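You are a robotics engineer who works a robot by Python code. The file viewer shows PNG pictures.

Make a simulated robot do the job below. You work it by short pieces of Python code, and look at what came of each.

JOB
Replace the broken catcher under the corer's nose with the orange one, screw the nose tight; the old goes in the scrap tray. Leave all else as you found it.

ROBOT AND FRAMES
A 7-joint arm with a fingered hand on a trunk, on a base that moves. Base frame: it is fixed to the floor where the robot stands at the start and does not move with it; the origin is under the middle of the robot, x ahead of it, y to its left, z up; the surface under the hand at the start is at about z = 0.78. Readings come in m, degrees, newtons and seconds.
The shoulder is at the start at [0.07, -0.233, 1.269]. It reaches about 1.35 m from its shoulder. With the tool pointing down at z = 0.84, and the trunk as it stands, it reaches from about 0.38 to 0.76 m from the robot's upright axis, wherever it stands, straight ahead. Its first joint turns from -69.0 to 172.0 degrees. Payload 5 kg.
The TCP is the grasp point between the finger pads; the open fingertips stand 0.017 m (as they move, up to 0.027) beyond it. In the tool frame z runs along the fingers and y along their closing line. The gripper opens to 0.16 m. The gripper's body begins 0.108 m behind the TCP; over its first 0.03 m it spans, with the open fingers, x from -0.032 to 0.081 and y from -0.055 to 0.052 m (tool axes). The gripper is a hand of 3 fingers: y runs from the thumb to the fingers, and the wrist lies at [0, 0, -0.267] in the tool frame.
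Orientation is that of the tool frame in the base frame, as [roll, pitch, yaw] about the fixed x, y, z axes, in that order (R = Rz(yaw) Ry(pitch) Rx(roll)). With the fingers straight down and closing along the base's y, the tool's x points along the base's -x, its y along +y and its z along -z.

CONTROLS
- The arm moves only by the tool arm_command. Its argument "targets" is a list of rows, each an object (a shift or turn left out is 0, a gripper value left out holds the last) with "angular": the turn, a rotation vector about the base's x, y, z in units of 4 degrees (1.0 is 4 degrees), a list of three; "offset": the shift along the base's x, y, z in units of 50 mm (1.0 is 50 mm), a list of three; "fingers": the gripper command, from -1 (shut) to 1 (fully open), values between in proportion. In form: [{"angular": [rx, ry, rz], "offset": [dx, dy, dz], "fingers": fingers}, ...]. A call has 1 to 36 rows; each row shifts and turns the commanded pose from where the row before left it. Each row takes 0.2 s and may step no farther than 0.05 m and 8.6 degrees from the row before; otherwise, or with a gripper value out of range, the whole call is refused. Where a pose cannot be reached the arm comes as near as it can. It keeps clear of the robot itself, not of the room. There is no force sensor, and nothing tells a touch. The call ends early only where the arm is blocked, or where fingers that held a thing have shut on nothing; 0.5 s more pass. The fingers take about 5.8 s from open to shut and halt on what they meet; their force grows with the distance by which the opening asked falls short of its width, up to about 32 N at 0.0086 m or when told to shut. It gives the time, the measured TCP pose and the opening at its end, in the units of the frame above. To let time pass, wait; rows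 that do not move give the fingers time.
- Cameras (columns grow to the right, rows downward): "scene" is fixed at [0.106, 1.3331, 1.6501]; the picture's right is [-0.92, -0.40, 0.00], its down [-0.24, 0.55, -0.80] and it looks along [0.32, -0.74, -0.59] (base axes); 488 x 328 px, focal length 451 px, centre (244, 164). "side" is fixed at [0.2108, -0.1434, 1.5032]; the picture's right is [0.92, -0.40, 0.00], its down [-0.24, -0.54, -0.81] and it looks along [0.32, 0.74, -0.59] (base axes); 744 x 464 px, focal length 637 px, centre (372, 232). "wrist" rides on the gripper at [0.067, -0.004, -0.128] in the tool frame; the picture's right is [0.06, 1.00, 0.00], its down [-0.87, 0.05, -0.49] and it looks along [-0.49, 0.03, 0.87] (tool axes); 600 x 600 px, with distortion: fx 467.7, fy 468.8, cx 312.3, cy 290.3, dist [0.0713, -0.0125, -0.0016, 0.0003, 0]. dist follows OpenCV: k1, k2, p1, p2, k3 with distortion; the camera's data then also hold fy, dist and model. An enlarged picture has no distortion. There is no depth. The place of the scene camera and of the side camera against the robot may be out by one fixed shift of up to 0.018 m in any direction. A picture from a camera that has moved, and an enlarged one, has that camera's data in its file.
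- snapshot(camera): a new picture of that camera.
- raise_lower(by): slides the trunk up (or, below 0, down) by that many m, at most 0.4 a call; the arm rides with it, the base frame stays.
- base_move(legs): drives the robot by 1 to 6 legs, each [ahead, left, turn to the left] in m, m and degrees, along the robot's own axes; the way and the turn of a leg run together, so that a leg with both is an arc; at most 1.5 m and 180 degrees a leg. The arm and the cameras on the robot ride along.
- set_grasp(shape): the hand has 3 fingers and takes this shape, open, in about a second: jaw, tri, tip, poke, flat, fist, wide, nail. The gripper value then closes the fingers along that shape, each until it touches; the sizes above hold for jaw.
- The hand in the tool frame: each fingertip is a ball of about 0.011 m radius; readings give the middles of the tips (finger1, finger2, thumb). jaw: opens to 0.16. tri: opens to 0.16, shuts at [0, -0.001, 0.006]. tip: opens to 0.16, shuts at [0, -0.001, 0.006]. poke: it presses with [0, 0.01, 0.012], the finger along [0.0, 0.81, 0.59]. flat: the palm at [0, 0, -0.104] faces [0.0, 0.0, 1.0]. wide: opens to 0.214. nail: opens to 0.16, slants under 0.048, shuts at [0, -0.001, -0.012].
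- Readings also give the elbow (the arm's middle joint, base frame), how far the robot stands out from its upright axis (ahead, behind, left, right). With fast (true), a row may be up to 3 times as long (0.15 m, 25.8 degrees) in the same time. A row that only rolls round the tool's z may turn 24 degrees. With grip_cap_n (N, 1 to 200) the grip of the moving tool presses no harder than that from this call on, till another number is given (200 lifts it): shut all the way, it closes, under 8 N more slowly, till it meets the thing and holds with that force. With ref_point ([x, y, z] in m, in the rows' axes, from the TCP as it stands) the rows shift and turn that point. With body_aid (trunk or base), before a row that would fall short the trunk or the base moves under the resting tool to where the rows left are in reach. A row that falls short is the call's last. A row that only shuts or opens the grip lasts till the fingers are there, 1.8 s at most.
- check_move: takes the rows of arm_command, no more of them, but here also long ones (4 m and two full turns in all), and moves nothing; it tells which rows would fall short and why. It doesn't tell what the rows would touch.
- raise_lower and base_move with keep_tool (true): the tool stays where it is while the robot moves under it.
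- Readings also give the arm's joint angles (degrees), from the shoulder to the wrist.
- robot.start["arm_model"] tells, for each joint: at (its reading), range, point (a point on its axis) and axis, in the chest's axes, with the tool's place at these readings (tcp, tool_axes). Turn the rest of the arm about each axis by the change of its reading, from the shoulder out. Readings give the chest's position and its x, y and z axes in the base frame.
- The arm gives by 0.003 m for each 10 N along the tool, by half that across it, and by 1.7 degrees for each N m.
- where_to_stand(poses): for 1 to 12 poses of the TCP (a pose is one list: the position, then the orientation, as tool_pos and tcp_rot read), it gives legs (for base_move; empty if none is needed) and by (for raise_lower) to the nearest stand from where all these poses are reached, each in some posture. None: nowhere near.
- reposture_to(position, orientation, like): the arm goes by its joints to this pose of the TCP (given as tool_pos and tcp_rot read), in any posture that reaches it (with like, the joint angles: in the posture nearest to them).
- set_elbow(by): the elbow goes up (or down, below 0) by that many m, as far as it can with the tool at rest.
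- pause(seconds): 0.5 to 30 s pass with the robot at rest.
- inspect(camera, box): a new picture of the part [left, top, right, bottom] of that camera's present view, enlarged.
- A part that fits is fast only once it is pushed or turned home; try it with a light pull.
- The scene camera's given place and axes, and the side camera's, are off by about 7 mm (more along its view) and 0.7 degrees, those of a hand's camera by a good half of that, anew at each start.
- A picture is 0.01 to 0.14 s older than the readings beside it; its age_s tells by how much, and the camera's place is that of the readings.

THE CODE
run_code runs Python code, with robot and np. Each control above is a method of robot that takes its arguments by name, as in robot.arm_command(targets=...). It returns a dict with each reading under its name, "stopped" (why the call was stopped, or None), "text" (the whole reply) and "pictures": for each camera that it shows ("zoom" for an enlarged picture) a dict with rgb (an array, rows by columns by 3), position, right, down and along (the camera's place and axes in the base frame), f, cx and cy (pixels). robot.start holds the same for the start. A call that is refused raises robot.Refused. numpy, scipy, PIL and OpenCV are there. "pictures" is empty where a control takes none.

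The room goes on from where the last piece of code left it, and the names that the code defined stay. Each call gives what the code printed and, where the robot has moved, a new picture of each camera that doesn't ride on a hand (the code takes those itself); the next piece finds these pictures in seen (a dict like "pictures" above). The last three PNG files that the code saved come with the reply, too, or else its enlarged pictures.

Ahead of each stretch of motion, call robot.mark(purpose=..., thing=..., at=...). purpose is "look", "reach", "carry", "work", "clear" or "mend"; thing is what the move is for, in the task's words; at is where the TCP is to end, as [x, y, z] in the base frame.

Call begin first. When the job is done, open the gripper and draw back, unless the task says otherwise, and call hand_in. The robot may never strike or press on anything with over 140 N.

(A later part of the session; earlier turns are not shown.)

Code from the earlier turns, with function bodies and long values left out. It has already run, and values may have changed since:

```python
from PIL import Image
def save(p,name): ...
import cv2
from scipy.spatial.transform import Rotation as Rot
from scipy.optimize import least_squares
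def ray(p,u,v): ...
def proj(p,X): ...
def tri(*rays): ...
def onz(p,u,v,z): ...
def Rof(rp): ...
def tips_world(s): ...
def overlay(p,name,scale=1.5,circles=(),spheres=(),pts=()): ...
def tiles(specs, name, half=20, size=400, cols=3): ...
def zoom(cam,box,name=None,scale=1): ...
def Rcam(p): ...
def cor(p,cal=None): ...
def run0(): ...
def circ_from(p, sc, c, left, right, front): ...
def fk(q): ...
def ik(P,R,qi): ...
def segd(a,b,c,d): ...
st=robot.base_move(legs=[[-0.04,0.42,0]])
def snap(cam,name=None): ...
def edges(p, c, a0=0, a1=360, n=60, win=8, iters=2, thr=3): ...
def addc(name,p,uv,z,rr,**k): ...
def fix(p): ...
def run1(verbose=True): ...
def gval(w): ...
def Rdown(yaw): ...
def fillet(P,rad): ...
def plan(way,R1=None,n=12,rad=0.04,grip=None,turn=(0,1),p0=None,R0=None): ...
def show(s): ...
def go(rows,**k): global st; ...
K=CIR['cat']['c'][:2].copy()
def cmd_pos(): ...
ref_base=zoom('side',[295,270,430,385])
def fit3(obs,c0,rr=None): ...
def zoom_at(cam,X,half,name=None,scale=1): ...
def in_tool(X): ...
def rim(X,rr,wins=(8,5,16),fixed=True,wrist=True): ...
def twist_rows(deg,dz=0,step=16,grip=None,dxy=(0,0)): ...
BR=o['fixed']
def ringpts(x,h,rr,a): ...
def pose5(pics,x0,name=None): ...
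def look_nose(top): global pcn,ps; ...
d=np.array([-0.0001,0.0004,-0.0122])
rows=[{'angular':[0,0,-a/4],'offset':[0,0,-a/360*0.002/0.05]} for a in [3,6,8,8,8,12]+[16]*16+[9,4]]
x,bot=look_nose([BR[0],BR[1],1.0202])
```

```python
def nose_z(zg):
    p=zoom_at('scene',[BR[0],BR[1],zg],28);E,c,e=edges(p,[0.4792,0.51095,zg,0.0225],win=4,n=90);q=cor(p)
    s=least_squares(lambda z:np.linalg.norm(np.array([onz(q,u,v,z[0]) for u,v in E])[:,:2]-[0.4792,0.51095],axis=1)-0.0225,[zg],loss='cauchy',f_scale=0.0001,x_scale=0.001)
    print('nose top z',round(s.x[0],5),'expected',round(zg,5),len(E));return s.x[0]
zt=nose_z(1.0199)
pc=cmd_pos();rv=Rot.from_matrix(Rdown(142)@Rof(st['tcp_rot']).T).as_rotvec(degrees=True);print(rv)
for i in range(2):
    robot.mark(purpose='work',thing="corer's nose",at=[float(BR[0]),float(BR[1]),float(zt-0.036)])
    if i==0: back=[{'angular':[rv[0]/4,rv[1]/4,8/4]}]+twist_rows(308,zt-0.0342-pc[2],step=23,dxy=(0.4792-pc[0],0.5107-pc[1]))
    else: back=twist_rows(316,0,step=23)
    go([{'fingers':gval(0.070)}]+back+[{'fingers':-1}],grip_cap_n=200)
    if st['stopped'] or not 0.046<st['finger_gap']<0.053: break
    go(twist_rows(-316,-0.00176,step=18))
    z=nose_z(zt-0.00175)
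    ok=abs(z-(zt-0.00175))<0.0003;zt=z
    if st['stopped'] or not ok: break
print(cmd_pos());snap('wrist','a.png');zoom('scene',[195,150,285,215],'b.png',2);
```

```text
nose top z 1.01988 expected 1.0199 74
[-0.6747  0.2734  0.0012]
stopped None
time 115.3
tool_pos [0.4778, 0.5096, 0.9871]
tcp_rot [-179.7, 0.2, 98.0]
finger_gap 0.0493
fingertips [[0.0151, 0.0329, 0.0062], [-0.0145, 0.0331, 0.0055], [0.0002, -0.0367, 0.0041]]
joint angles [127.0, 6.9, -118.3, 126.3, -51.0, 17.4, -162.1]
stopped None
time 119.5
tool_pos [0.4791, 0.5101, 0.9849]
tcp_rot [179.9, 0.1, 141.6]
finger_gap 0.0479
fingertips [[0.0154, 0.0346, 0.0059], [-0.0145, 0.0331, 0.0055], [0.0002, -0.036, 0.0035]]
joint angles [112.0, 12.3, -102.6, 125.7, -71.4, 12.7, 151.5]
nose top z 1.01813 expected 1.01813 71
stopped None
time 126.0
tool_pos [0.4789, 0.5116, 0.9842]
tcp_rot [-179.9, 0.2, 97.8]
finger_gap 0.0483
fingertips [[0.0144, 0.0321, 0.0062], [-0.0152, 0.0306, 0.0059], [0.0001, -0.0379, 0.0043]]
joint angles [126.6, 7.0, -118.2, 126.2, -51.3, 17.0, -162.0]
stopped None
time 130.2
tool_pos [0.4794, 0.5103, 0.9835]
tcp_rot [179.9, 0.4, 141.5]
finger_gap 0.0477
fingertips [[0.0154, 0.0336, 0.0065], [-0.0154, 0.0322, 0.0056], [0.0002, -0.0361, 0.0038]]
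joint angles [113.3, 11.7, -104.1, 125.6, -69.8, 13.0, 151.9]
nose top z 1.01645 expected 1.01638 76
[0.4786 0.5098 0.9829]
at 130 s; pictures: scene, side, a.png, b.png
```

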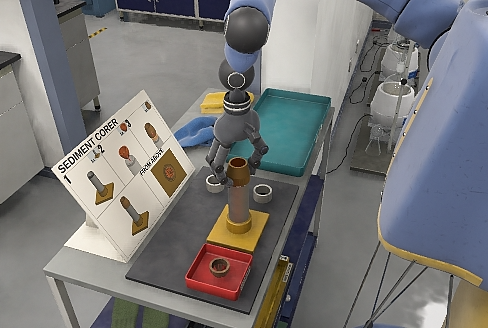

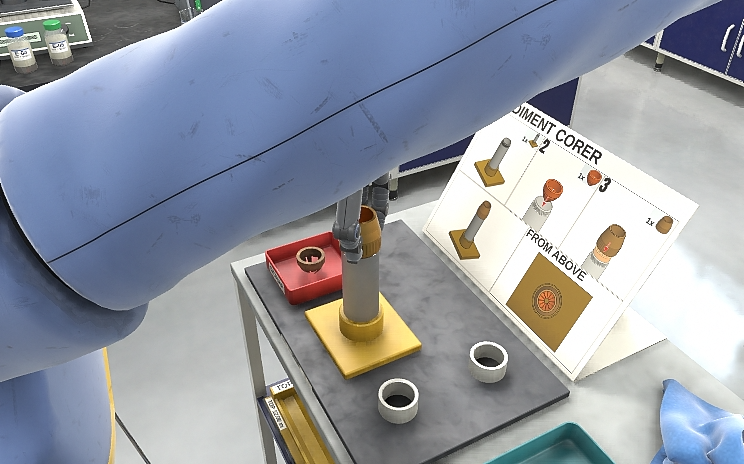

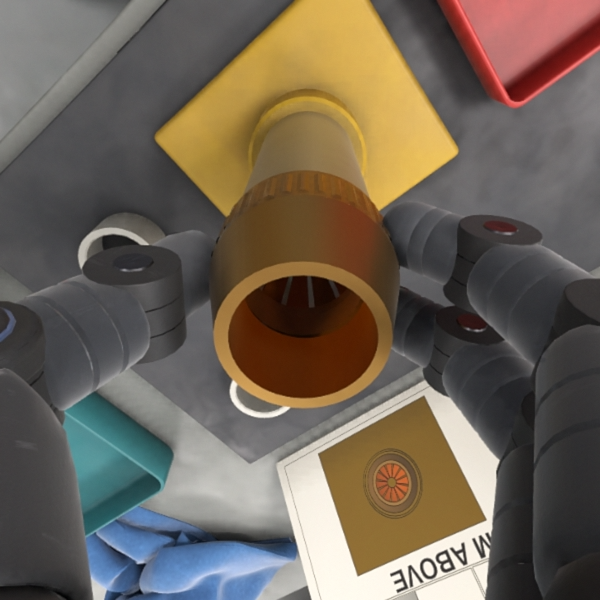

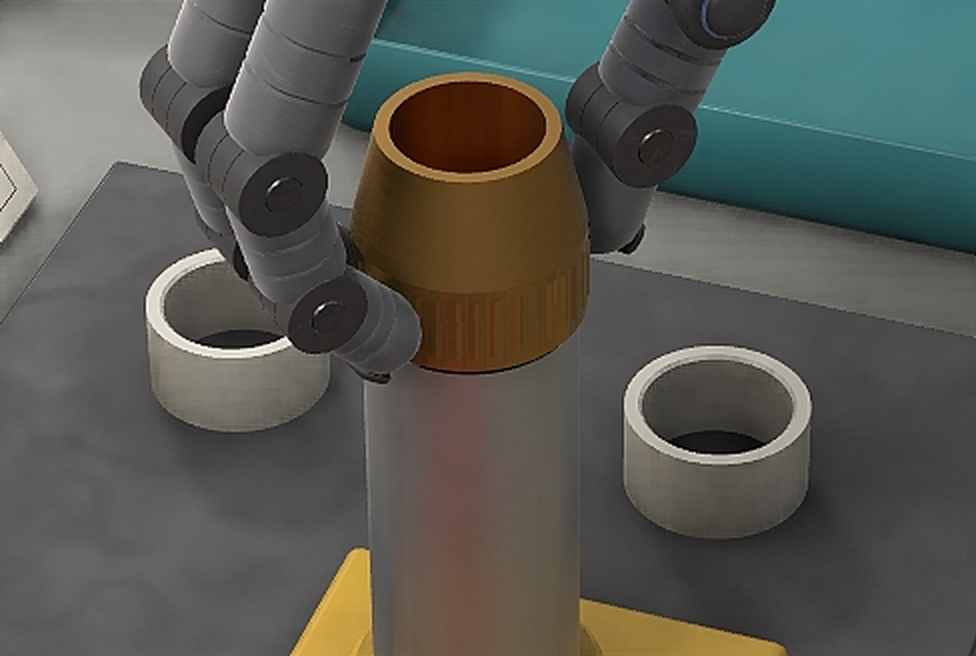

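```python
robot.mark(purpose='work',thing="corer's nose",at=[float(BR[0]),float(BR[1]),0.980])
go([{'fingers':gval(0.070)}]+twist_rows(316,-0.001,step=23,dxy=(0.0004,0.0007))+[{'fingers':-1}])
if not st['stopped'] and 0.046<st['finger_gap']<0.053:
    go(twist_rows(-316,-0.00176,step=18))
    zt=nose_z(1.01465)
    if not st['stopped'] and abs(zt-1.01465)<0.0003:
        robot.mark(purpose='work',thing="corer's nose",at=[float(BR[0]),float(BR[1]),0.979])
        go([{'fingers':gval(0.070)}]+twist_rows(276,0,step=23)+[{'fingers':-1}])
        k0=zoom('wrist',[210,150,410,350])
        go(twist_rows(-160,-0.0009,step=16))
        rim([*BR[:2],1.0137],0.0225,wrist=False)
        k1=zoom('wrist',[210,150,410,350])
        Image.fromarray(np.hstack([k0['rgb'],k1['rgb']]).astype(np.uint8)).save('a.png')
print(cmd_pos());s1=zoom('side',[320,195,400,275],'b.png',1.5)
```

```text
stopped None
time 136.6
tool_pos [0.4778, 0.5101, 0.9811]
tcp_rot [180.0, 0.4, 97.9]
finger_gap 0.0482
fingertips [[0.0154, 0.0336, 0.0065], [-0.0154, 0.0322, 0.0056], [0.0002, -0.0361, 0.0038]]
joint angles [128.3, 5.7, -120.4, 126.5, -48.4, 17.0, -161.3]
stopped None
time 140.9
tool_pos [0.4788, 0.5101, 0.9795]
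tcp_rot [180.0, 0.4, 141.3]
finger_gap 0.0474
fingertips [[0.0149, 0.0328, 0.007], [-0.0154, 0.0322, 0.0056], [0.0002, -0.0361, 0.0038]]
joint angles [113.0, 11.7, -104.1, 125.7, -70.0, 12.6, 152.0]
nose top z 1.01473 expected 1.01465 77
stopped None
time 146.6
tool_pos [0.4789, 0.5088, 0.9796]
tcp_rot [-179.8, 0.5, 57.6]
finger_gap 0.0488
fingertips [[0.0142, 0.0336, 0.0061], [-0.0154, 0.0322, 0.0056], [0.0002, -0.0361, 0.0038]]
joint angles [126.1, 6.9, -118.4, 126.3, -51.2, 16.5, -121.7]
stopped None
time 149.2
tool_pos [0.4797, 0.5109, 0.9779]
tcp_rot [180.0, 0.3, -102.6]
finger_gap 0.0487
fingertips [[0.0142, 0.0336, 0.0061], [-0.0154, 0.0322, 0.0056], [0.0002, -0.0361, 0.0038]]
joint angles [117.8, 10.5, -109.6, 126.0, -62.6, 13.7, 36.8]
   side [0.4793 0.5108 1.0137 0.0225] 90 0.05
   scene [0.4793 0.5107 1.0137 0.0225] 64 0.044
fixed [0.47929, 0.51078, 1.01374] tool [ 0.      0.0004 -0.0358]
[0.4795 0.5097 0.9789]
at 149 s; pictures: scene, side, a.png, b.png
```

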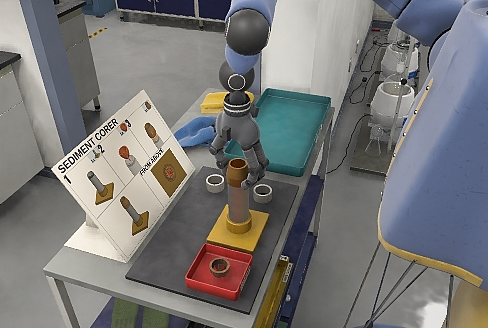

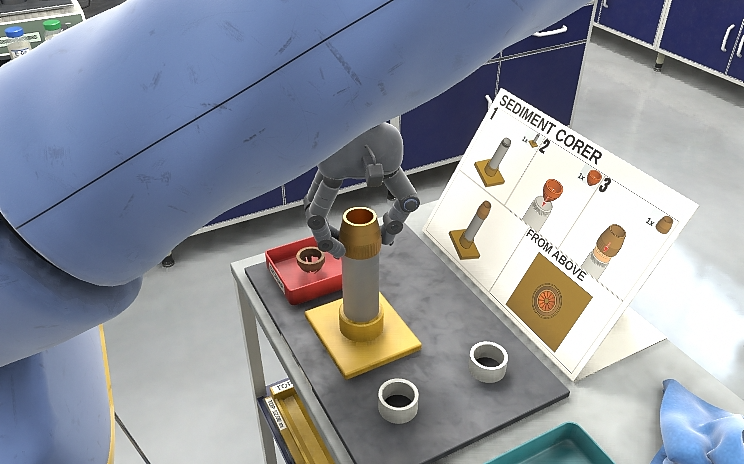

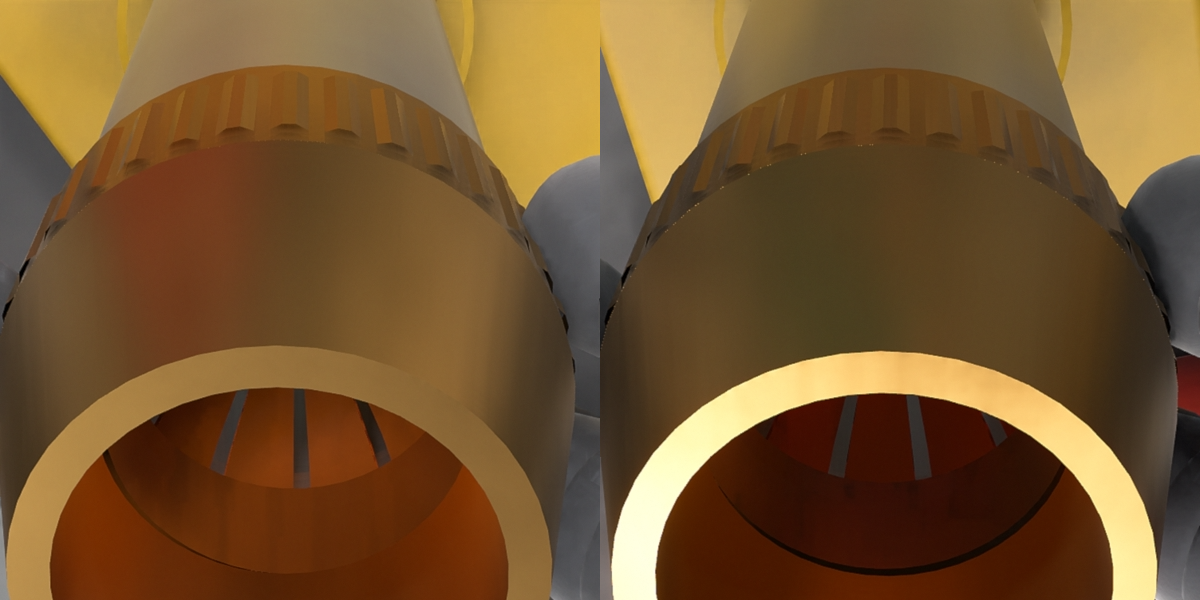

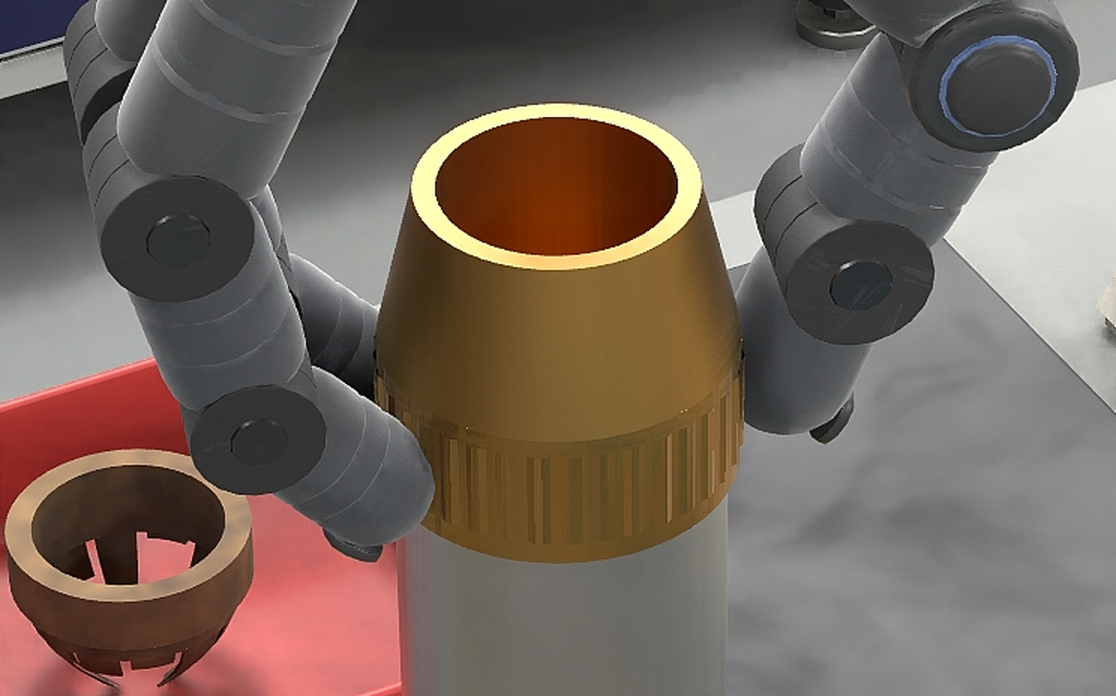

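```python
b0=zoom('side',[295,270,430,385]);kk0=zoom('wrist',[255,140,365,250])
robot.mark(purpose='work',thing="corer's nose",at=[float(BR[0]),float(BR[1]),0.978])
go([{'angular':[0,0,-a/4],'offset':[0,0,-0.0012*a/25/0.05]} for a in (4,6,6,4,3,2)])
rim([*BR[:2],1.0136],0.0225,wrist=False)
kk1=zoom('wrist',[255,140,365,250]);b1=zoom('side',[295,270,430,385])
Image.fromarray(np.hstack([kk0['rgb'],kk1['rgb']]).astype(np.uint8)).save('a.png')
def stand_pose(p):
    q=cor(p);g=np.linspace(-0.1,0.1,801);X,Y=np.meshgrid(g+0.479,g+0.511);uv=proj(q,np.stack([X.ravel(),Y.ravel(),np.full(X.size,0.8)],1)).astype(np.float32)
    im=cv2.remap(np.asarray(p['rgb']).astype(np.float32),uv[:,0].reshape(X.shape),uv[:,1].reshape(X.shape),cv2.INTER_LINEAR)
    m=np.clip(((im[...,1]-im[...,2])/(im.sum(-1)/3+5)-0.1)/0.15,0,1).astype(np.float32);m[:60]=0;return cv2.GaussianBlur(m,(0,0),3)
def stand_turn(p0,p1):
    A,B=stand_pose(p0),stand_pose(p1);mask=np.zeros(A.shape,np.uint8);mask[70:330,:]=1;mask[70:700,:200]=1;mask[70:600,620:]=1
    _,W=cv2.findTransformECC(A,B,np.eye(2,3,dtype=np.float32),cv2.MOTION_EUCLIDEAN,(3,300,1e-7),mask,5)
    print('stand turn deg',round(float(np.degrees(np.arctan2(W[1,0],W[0,0]))),2),'shift mm',(W@[400,400,1]-400)*0.25)
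try: stand_turn(ref_base,b0);stand_turn(b0,b1)
except Exception as e: print(e)
Image.fromarray(np.hstack([b0['rgb'],b1['rgb']]).astype(np.uint8)).save('b.png')
s2=zoom('side',[320,195,400,275]);Image.fromarray(np.hstack([s1['rgb'][:,170:570],s2['rgb'][:,170:570]]).astype(np.uint8)).resize((1400,812),Image.LANCZOS).save('c.png')
```

```text
stopped None
time 150.6
tool_pos [0.48, 0.5109, 0.9778]
tcp_rot [-180.0, 0.1, -127.3]
finger_gap 0.0487
fingertips [[0.0142, 0.0336, 0.0061], [-0.0154, 0.0322, 0.0056], [0.0002, -0.0361, 0.0038]]
joint angles [116.8, 10.8, -108.3, 125.9, -64.4, 13.7, 61.2]
   side [0.4793 0.5108 1.0136 0.0225] 90 0.048
   scene [0.4781 0.5102 1.0136 0.0235] 40 0.283
fixed [0.47927, 0.51075, 1.01364] tool [ 0.0005  0.0005 -0.0358]
stand turn deg 0.0 shift mm [ 0.2833 -0.206 ]
stand turn deg -0.0 shift mm [ 0.0075 -0.0206]
at 151 s; pictures: scene, side, a.png, b.png, c.png
```

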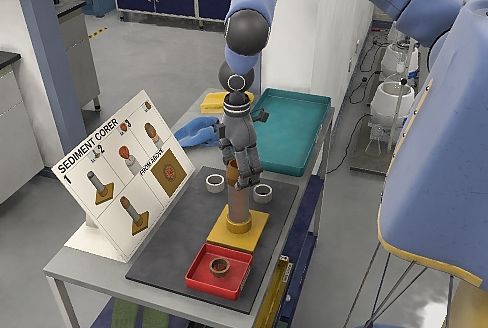

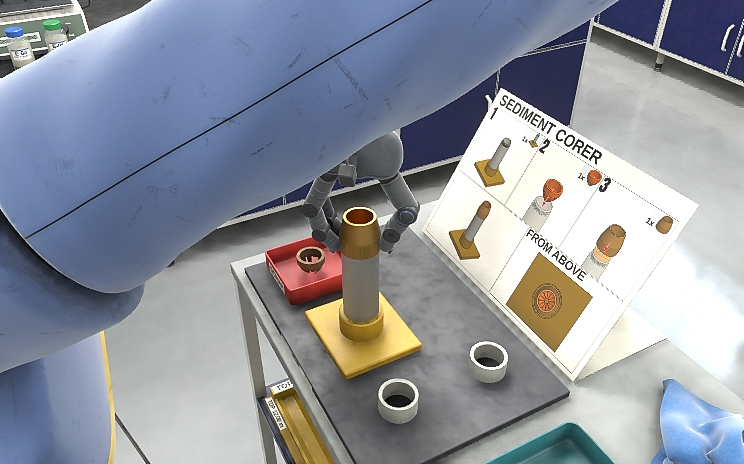

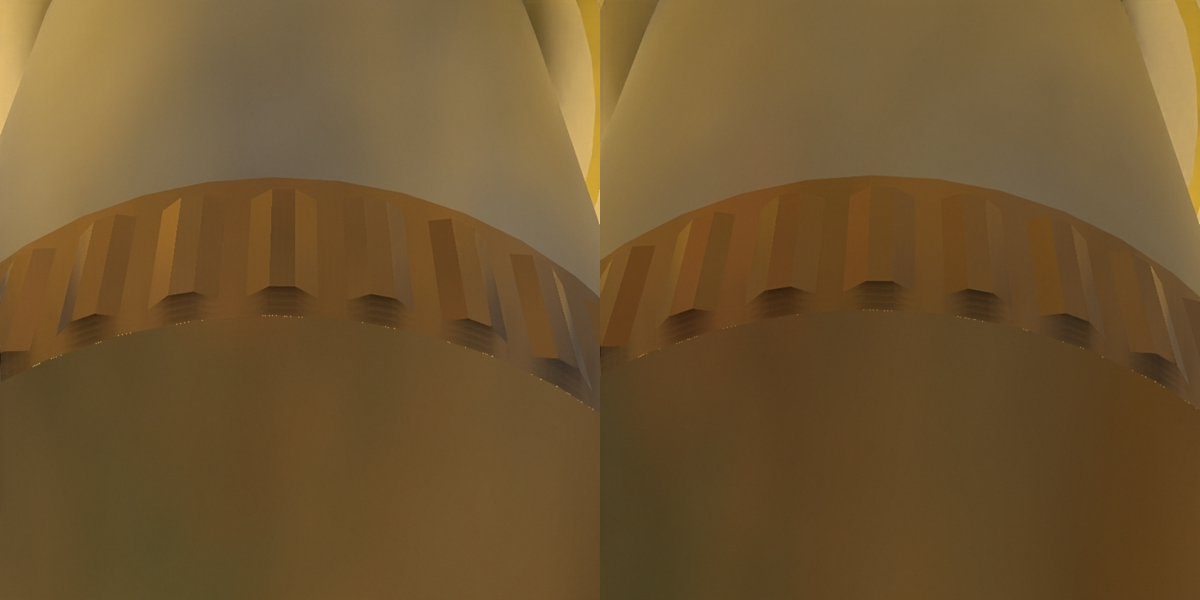

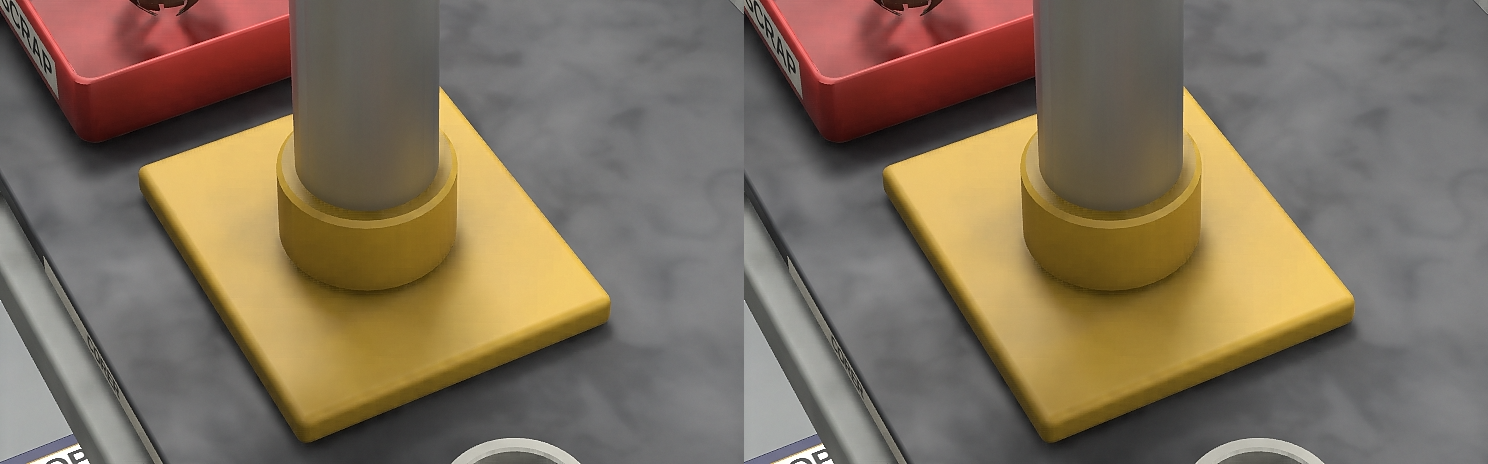

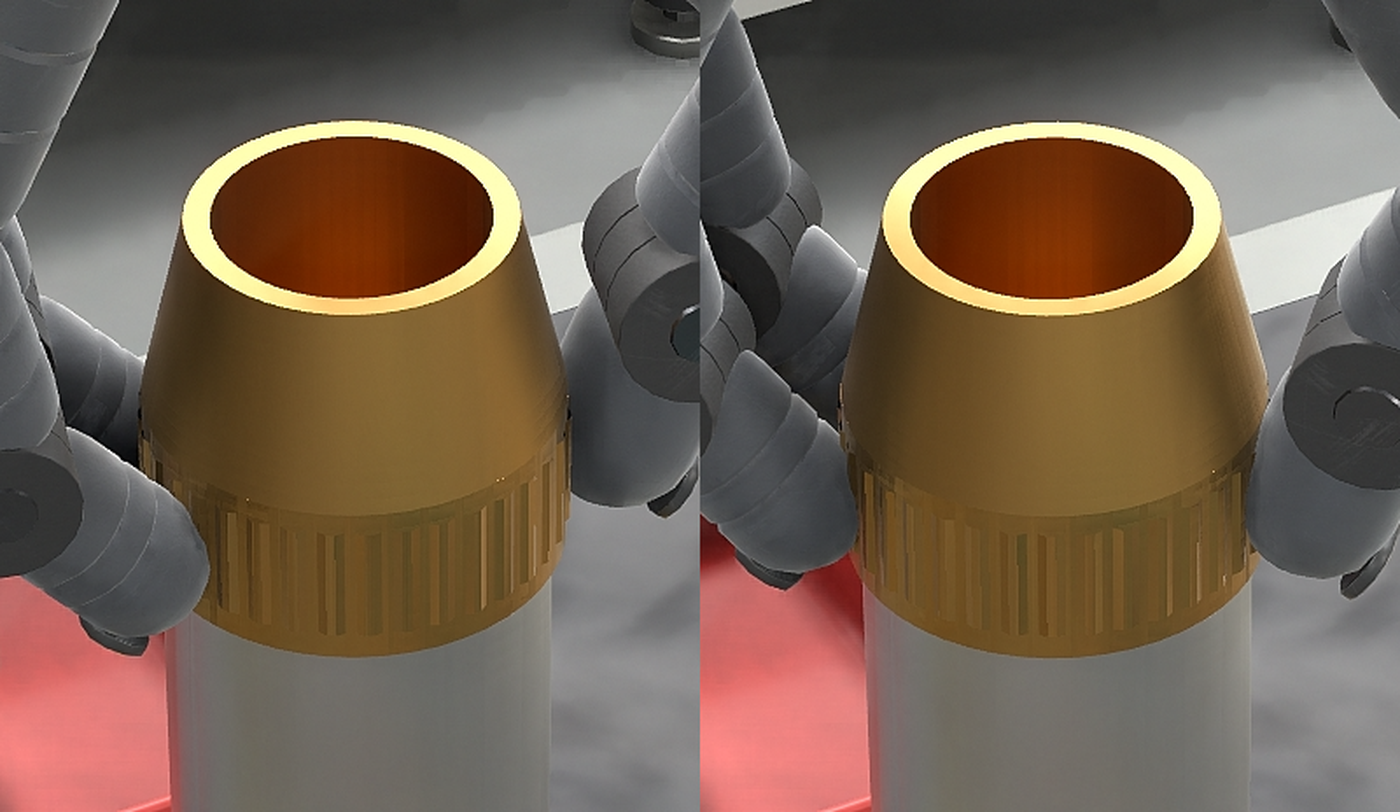

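```python
def tighten(steps):
    global kk0,kk1,b1
    kk0=kk1
    robot.mark(purpose='work',thing="corer's nose",at=[float(BR[0]),float(BR[1]),0.978])
    go([{'angular':[0,0,-a/4]} for a in steps])
    rim([*BR[:2],1.0136],0.0225,wrist=False)
    kk1=zoom('wrist',[255,140,365,250]);b1=zoom('side',[295,270,430,385]);stand_turn(b0,b1)
    Image.fromarray(np.hstack([kk0['rgb'],kk1['rgb']]).astype(np.uint8)).save('a.png')
    zoom('wrist',[220,240,400,420],'b.png',1.3)
tighten((3,5,5,3))
```

```text
stopped None
time 151.7
tool_pos [0.4802, 0.5105, 0.9777]
tcp_rot [179.8, 0.1, -142.8]
finger_gap 0.0487
fingertips [[0.0142, 0.0336, 0.0061], [-0.0154, 0.0322, 0.0056], [0.0002, -0.0361, 0.0038]]
joint angles [116.0, 11.2, -107.6, 125.9, -65.2, 13.3, 76.6]
   side [0.4793 0.5107 1.0136 0.0225] 89 0.053
   scene [0.4792 0.511  1.0136 0.0224] 32 0.311
fixed [0.47931, 0.5108, 1.0135] tool [ 0.0005  0.0009 -0.0358]
stand turn deg -0.01 shift mm [ 0.0003 -0.0317]
at 152 s; pictures: scene, side, a.png, b.png
```

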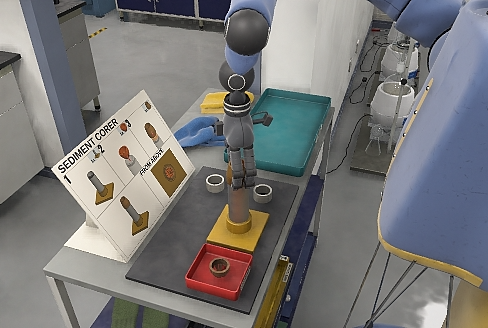

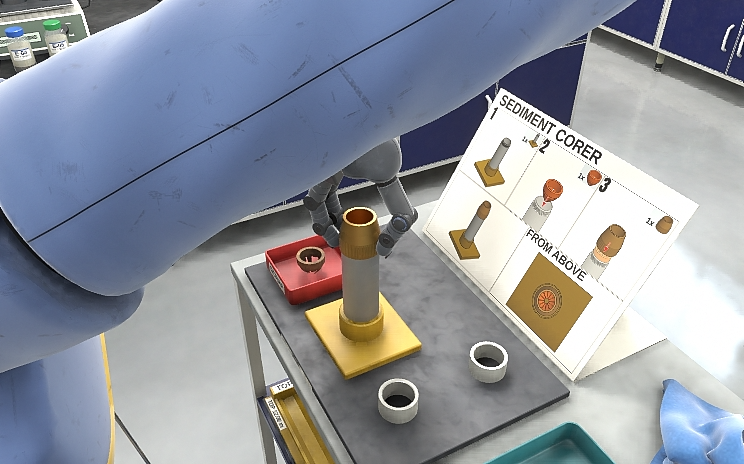

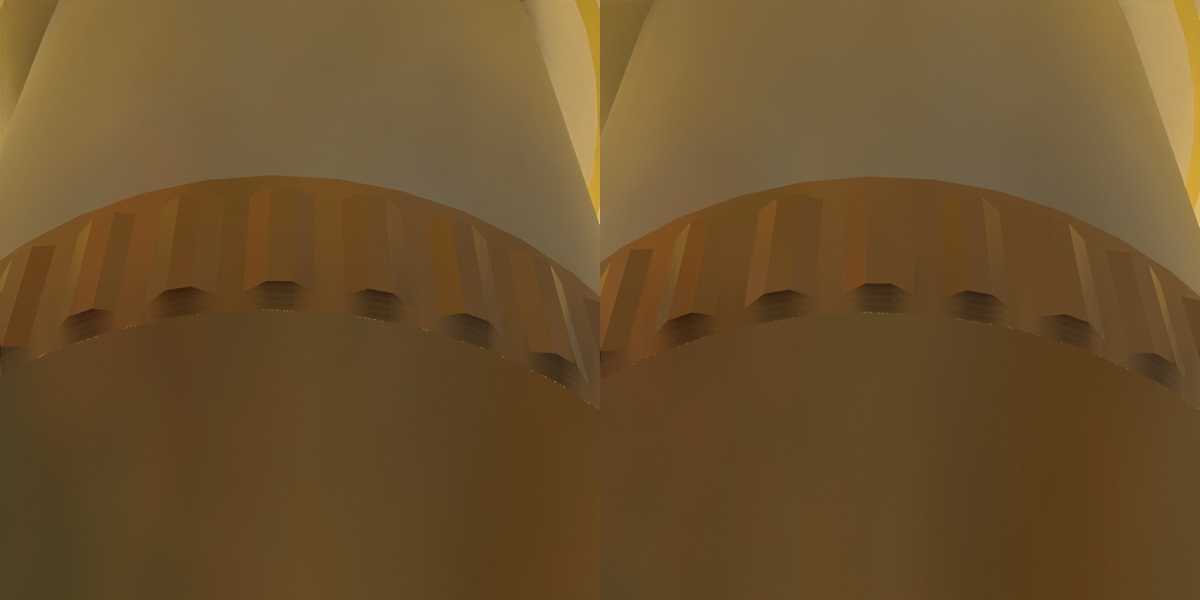

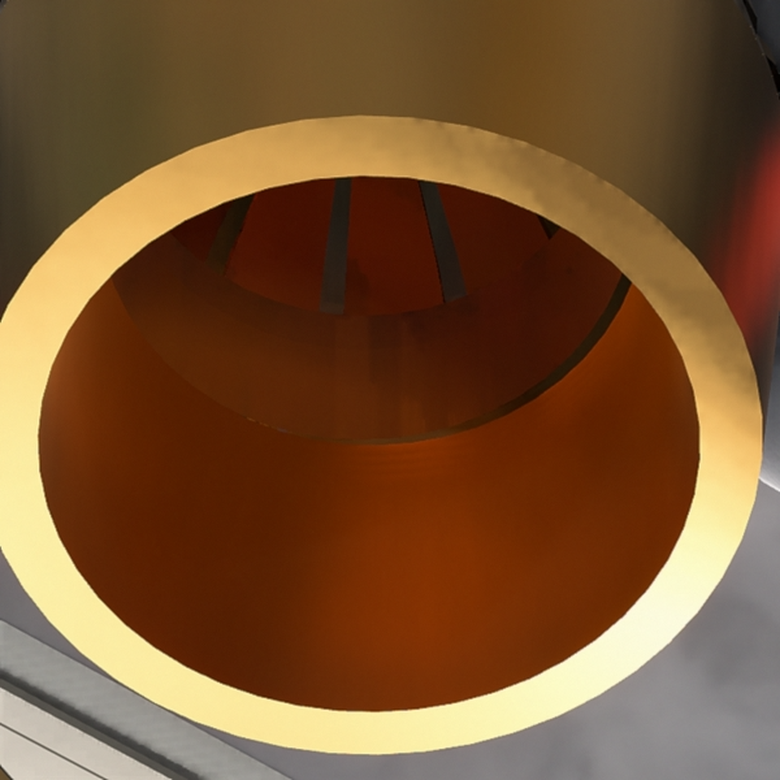

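```python
tighten((2,4,2))
```

```text
stopped None
time 152.5
tool_pos [0.4802, 0.5104, 0.9776]
tcp_rot [-180.0, 0.3, -150.5]
finger_gap 0.0487
fingertips [[0.0142, 0.0336, 0.0061], [-0.0141, 0.0333, 0.0062], [0.0002, -0.0361, 0.0038]]
joint angles [115.6, 11.1, -107.1, 125.9, -66.0, 13.1, 84.3]
   side [0.4792 0.5106 1.0136 0.0225] 89 0.044
   scene [0.4808 0.512  1.0136 0.0227] 18 0.254
fixed [0.4794, 0.5109, 1.01338] tool [ 0.0003  0.0008 -0.0358]
stand turn deg -0.01 shift mm [-0.0027 -0.0404]
at 152 s; pictures: scene, side, a.png, b.png
```

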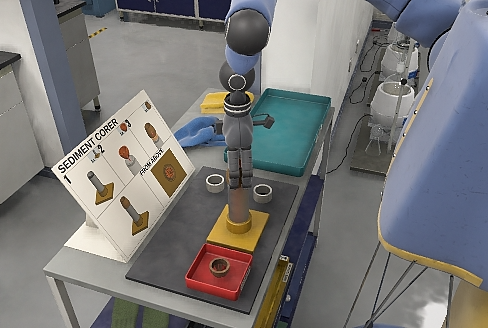

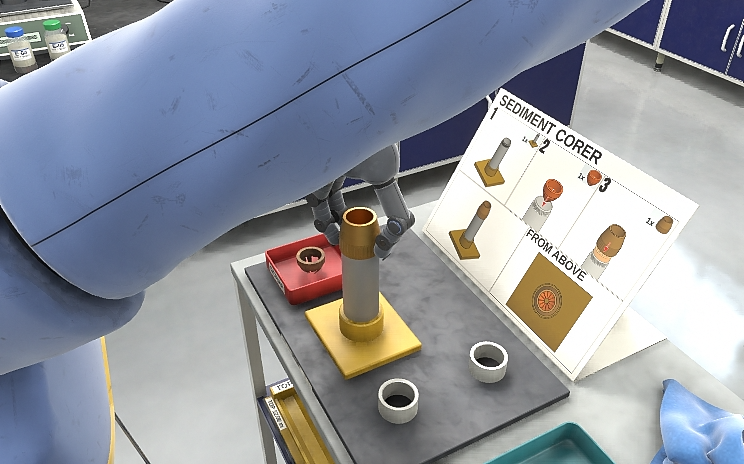

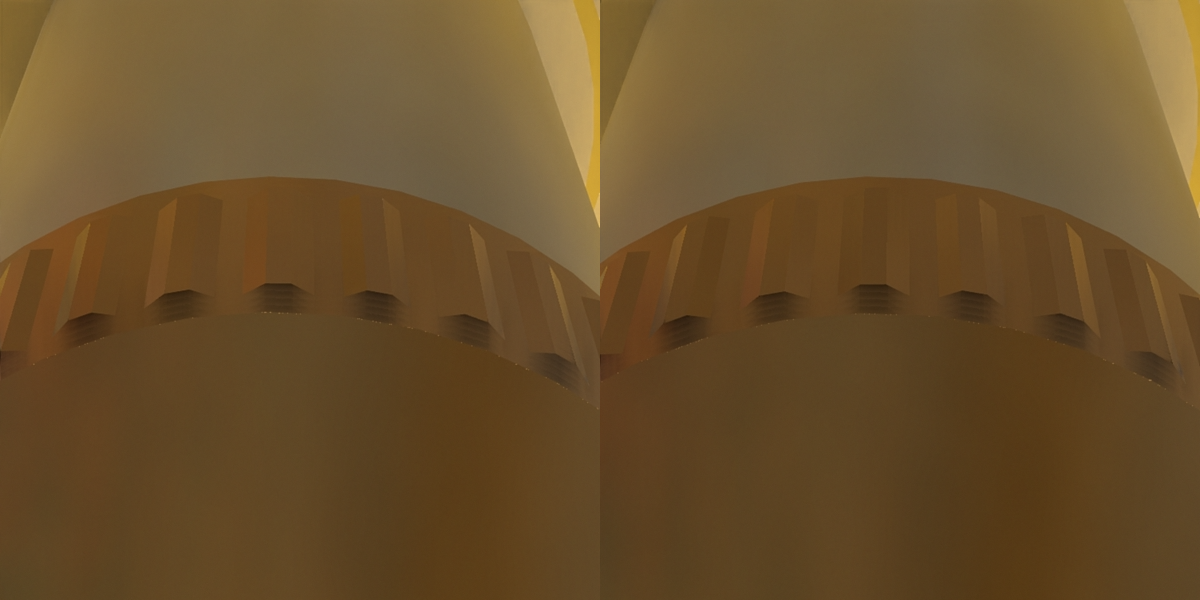

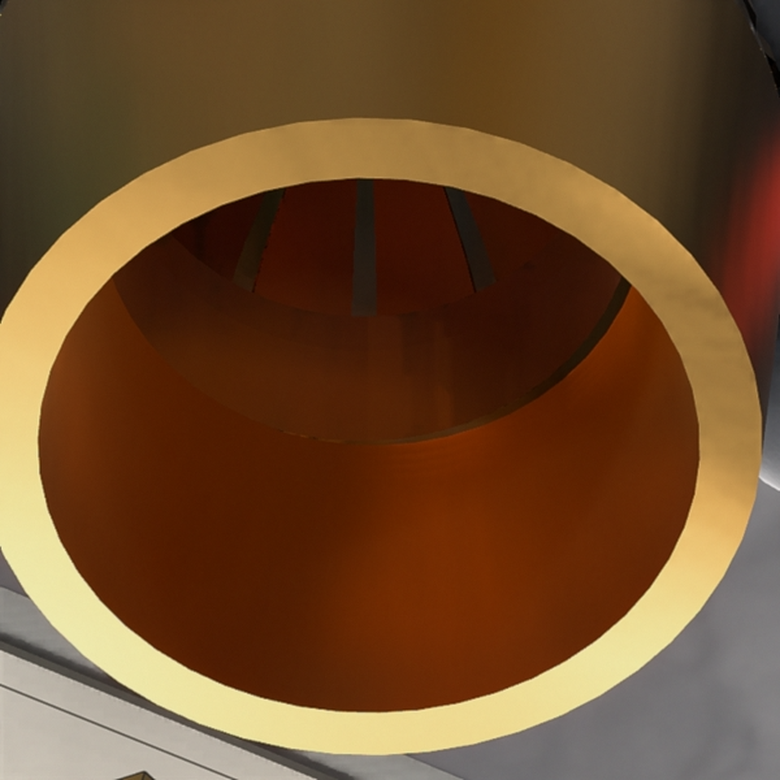

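```python
tighten((2,4,4,4,2))
```

```text
stopped None
time 153.8
tool_pos [0.4774, 0.5104, 0.9785]
tcp_rot [180.0, 0.1, -165.6]
finger_gap 0.0486
fingertips [[0.0142, 0.0336, 0.0061], [-0.0141, 0.0333, 0.0062], [0.0002, -0.0361, 0.0038]]
joint angles [114.9, 11.4, -106.3, 125.9, -67.0, 13.1, 99.3]
   side [0.4792 0.5106 1.0136 0.0225] 78 0.043
   scene [0.4783 0.5124 1.0136 0.0213] 36 0.382
fixed [0.47971, 0.51179, 1.01267] tool [-0.0026  0.0008 -0.0342]
stand turn deg -0.02 shift mm [-0.0002 -0.0465]
at 154 s; pictures: scene, side, a.png, b.png
```

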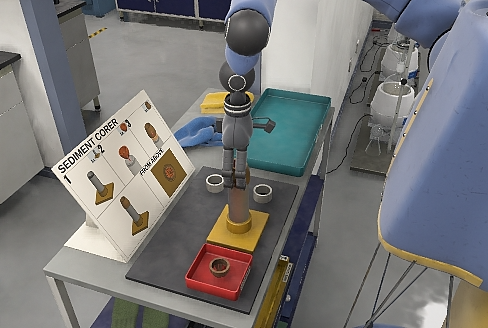

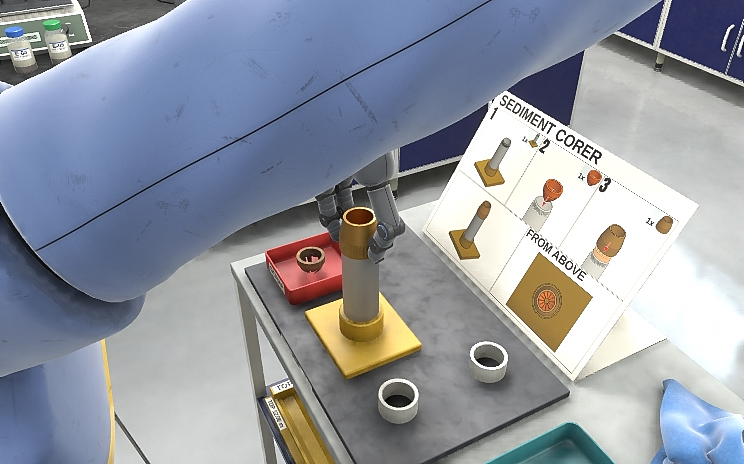

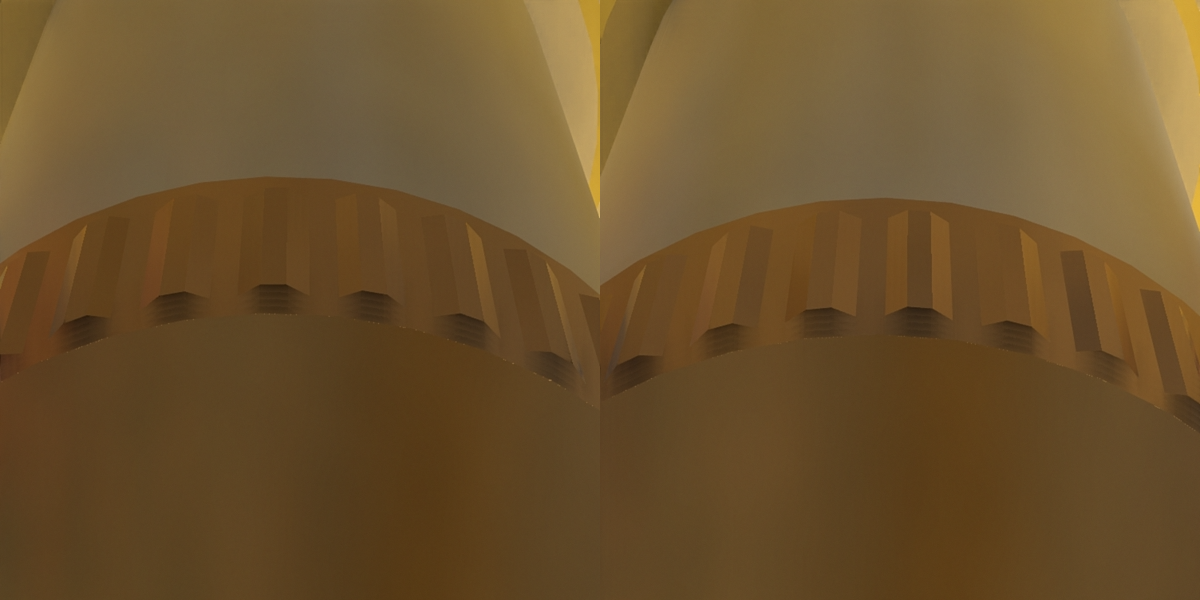

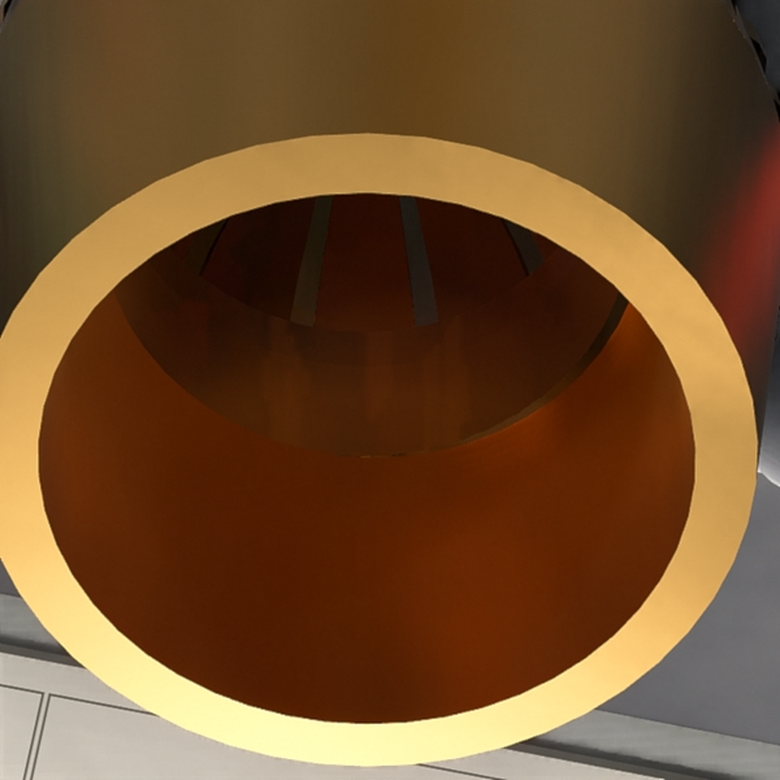

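```python
pc=cmd_pos()
rows=[{'fingers':gval(0.075)}]+plan([[pc[0],pc[1],1.14]],None,n=13,p0=pc,grip=1.0)
print(robot.check_move(targets=rows)['text'])
robot.mark(purpose='clear',thing="corer's nose",at=[float(pc[0]),float(pc[1]),1.14])
go(rows)
rim([*BR[:2],1.0134],0.0225,wrist=False)
x,bot=look_nose([0.4793,0.5108,1.0134])
b1=zoom('side',[295,270,430,385]);stand_turn(ref_base,b1)
rim([*K,0.820],0.027,wins=(4,3,10),wrist=False);rim([0.6188,0.3709,0.820],0.027,wins=(4,3,10),wrist=False)
snap('wrist','a.png');zoom('side',[250,190,530,440],'b.png',1.5);zoom('scene',[165,145,305,310],'c.png',2);
```

```text
every row is in reach
fingertips at the last pose, as now bent (base frame): [[0.457, 0.539, 1.134], [0.486, 0.546, 1.134], [0.487, 0.474, 1.136]]
stopped None
time 157.8
tool_pos [0.4787, 0.5102, 1.1396]
tcp_rot [-180.0, 0.2, -167.3]
finger_gap 0.1593
fingertips [[0.0153, 0.0909, 0.0063], [-0.0144, 0.0913, 0.0055], [0.0004, -0.0918, 0.0046]]
joint angles [126.6, 14.7, -98.1, 123.3, -70.9, 29.7, 98.4]
   side [0.4794 0.511  1.0134 0.0225] 90 0.043
   scene [0.4794 0.5105 1.0134 0.0225] 81 0.03
fixed [0.4793, 0.51075, 1.01357] tool [-0.0003  0.0004  0.126 ]
top [0.4793 0.5108 1.0136] tilt deg [0.057  0.0439] bottom [0.4793 0.5108 0.9616] med res 0.19495769175060693 [60, 60, 59, 60, 60, 59]
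stand turn deg -0.02 shift mm [ 0.2918 -0.2547]
   side [0.4697 0.3603 0.82   0.027 ] 90 0.034
   scene [0.4696 0.3601 0.82   0.027 ] 75 0.025
fixed [0.46964, 0.36019, 0.82009] tool [ 0.0429 -0.1443  0.3194]
   side [0.6189 0.3708 0.82   0.027 ] 90 0.044
   scene [0.619  0.3708 0.82   0.027 ] 64 0.024
fixed [0.61895, 0.3708, 0.82003] tool [-0.1051 -0.1668  0.3199]
at 158 s; pictures: scene, side, a.png, b.png, c.png
```

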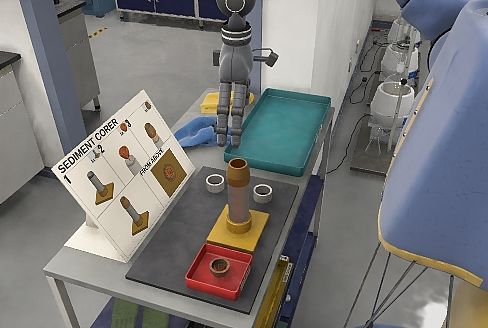

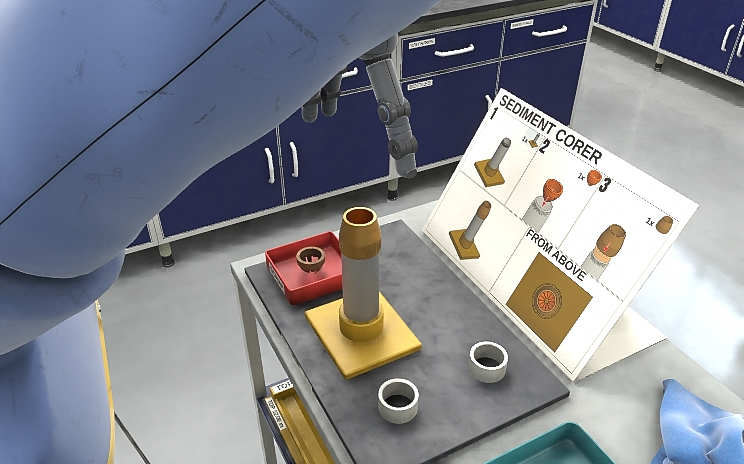

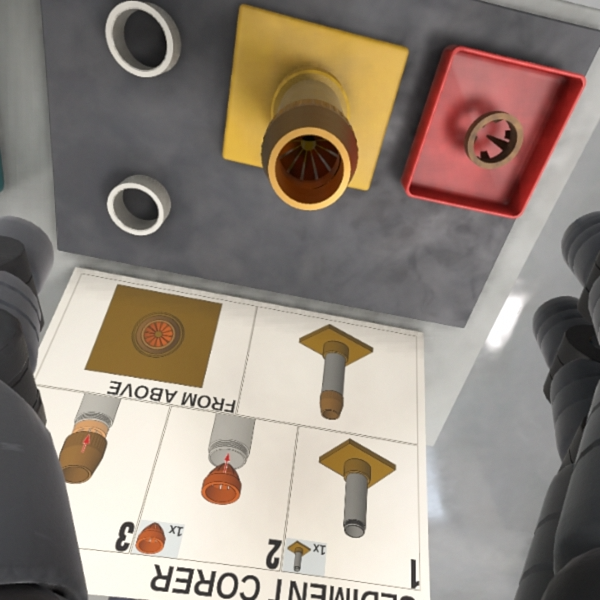

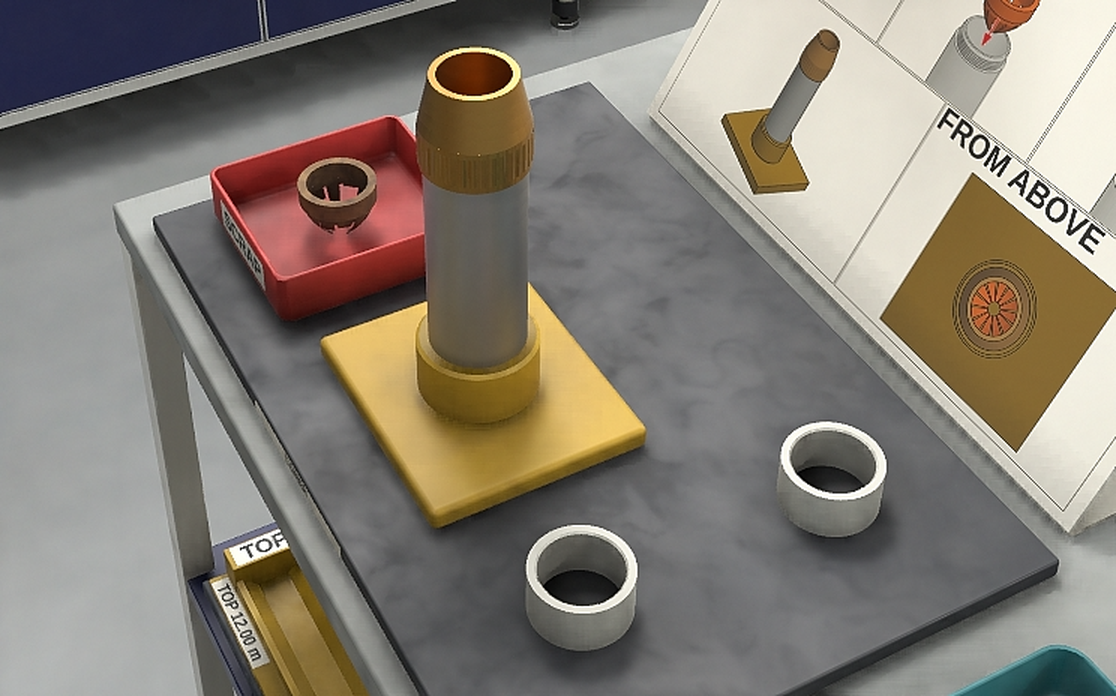

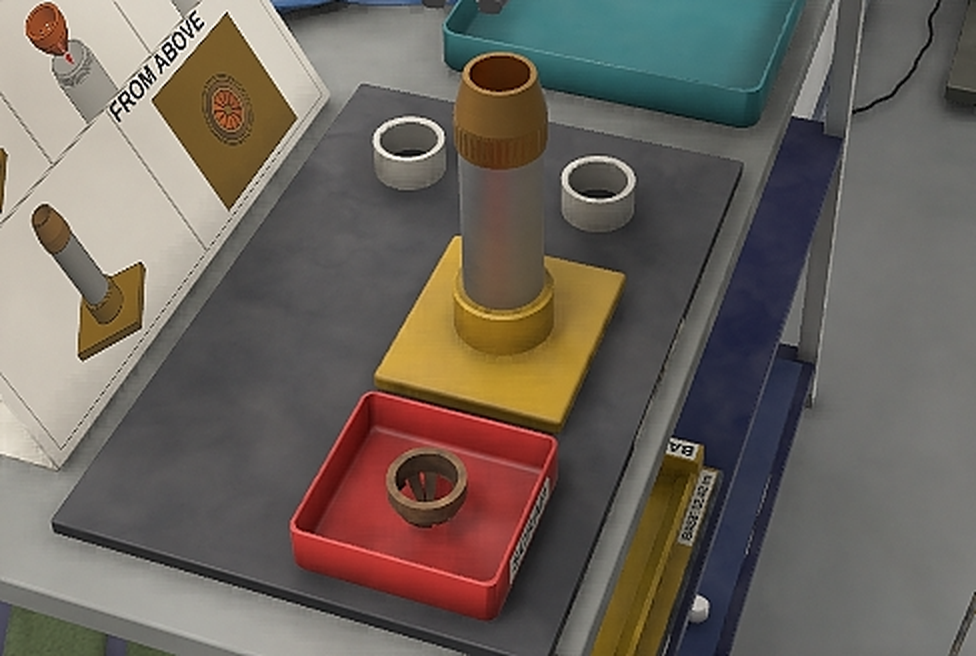

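Request:
hand_in()

```text
Handed in.
```

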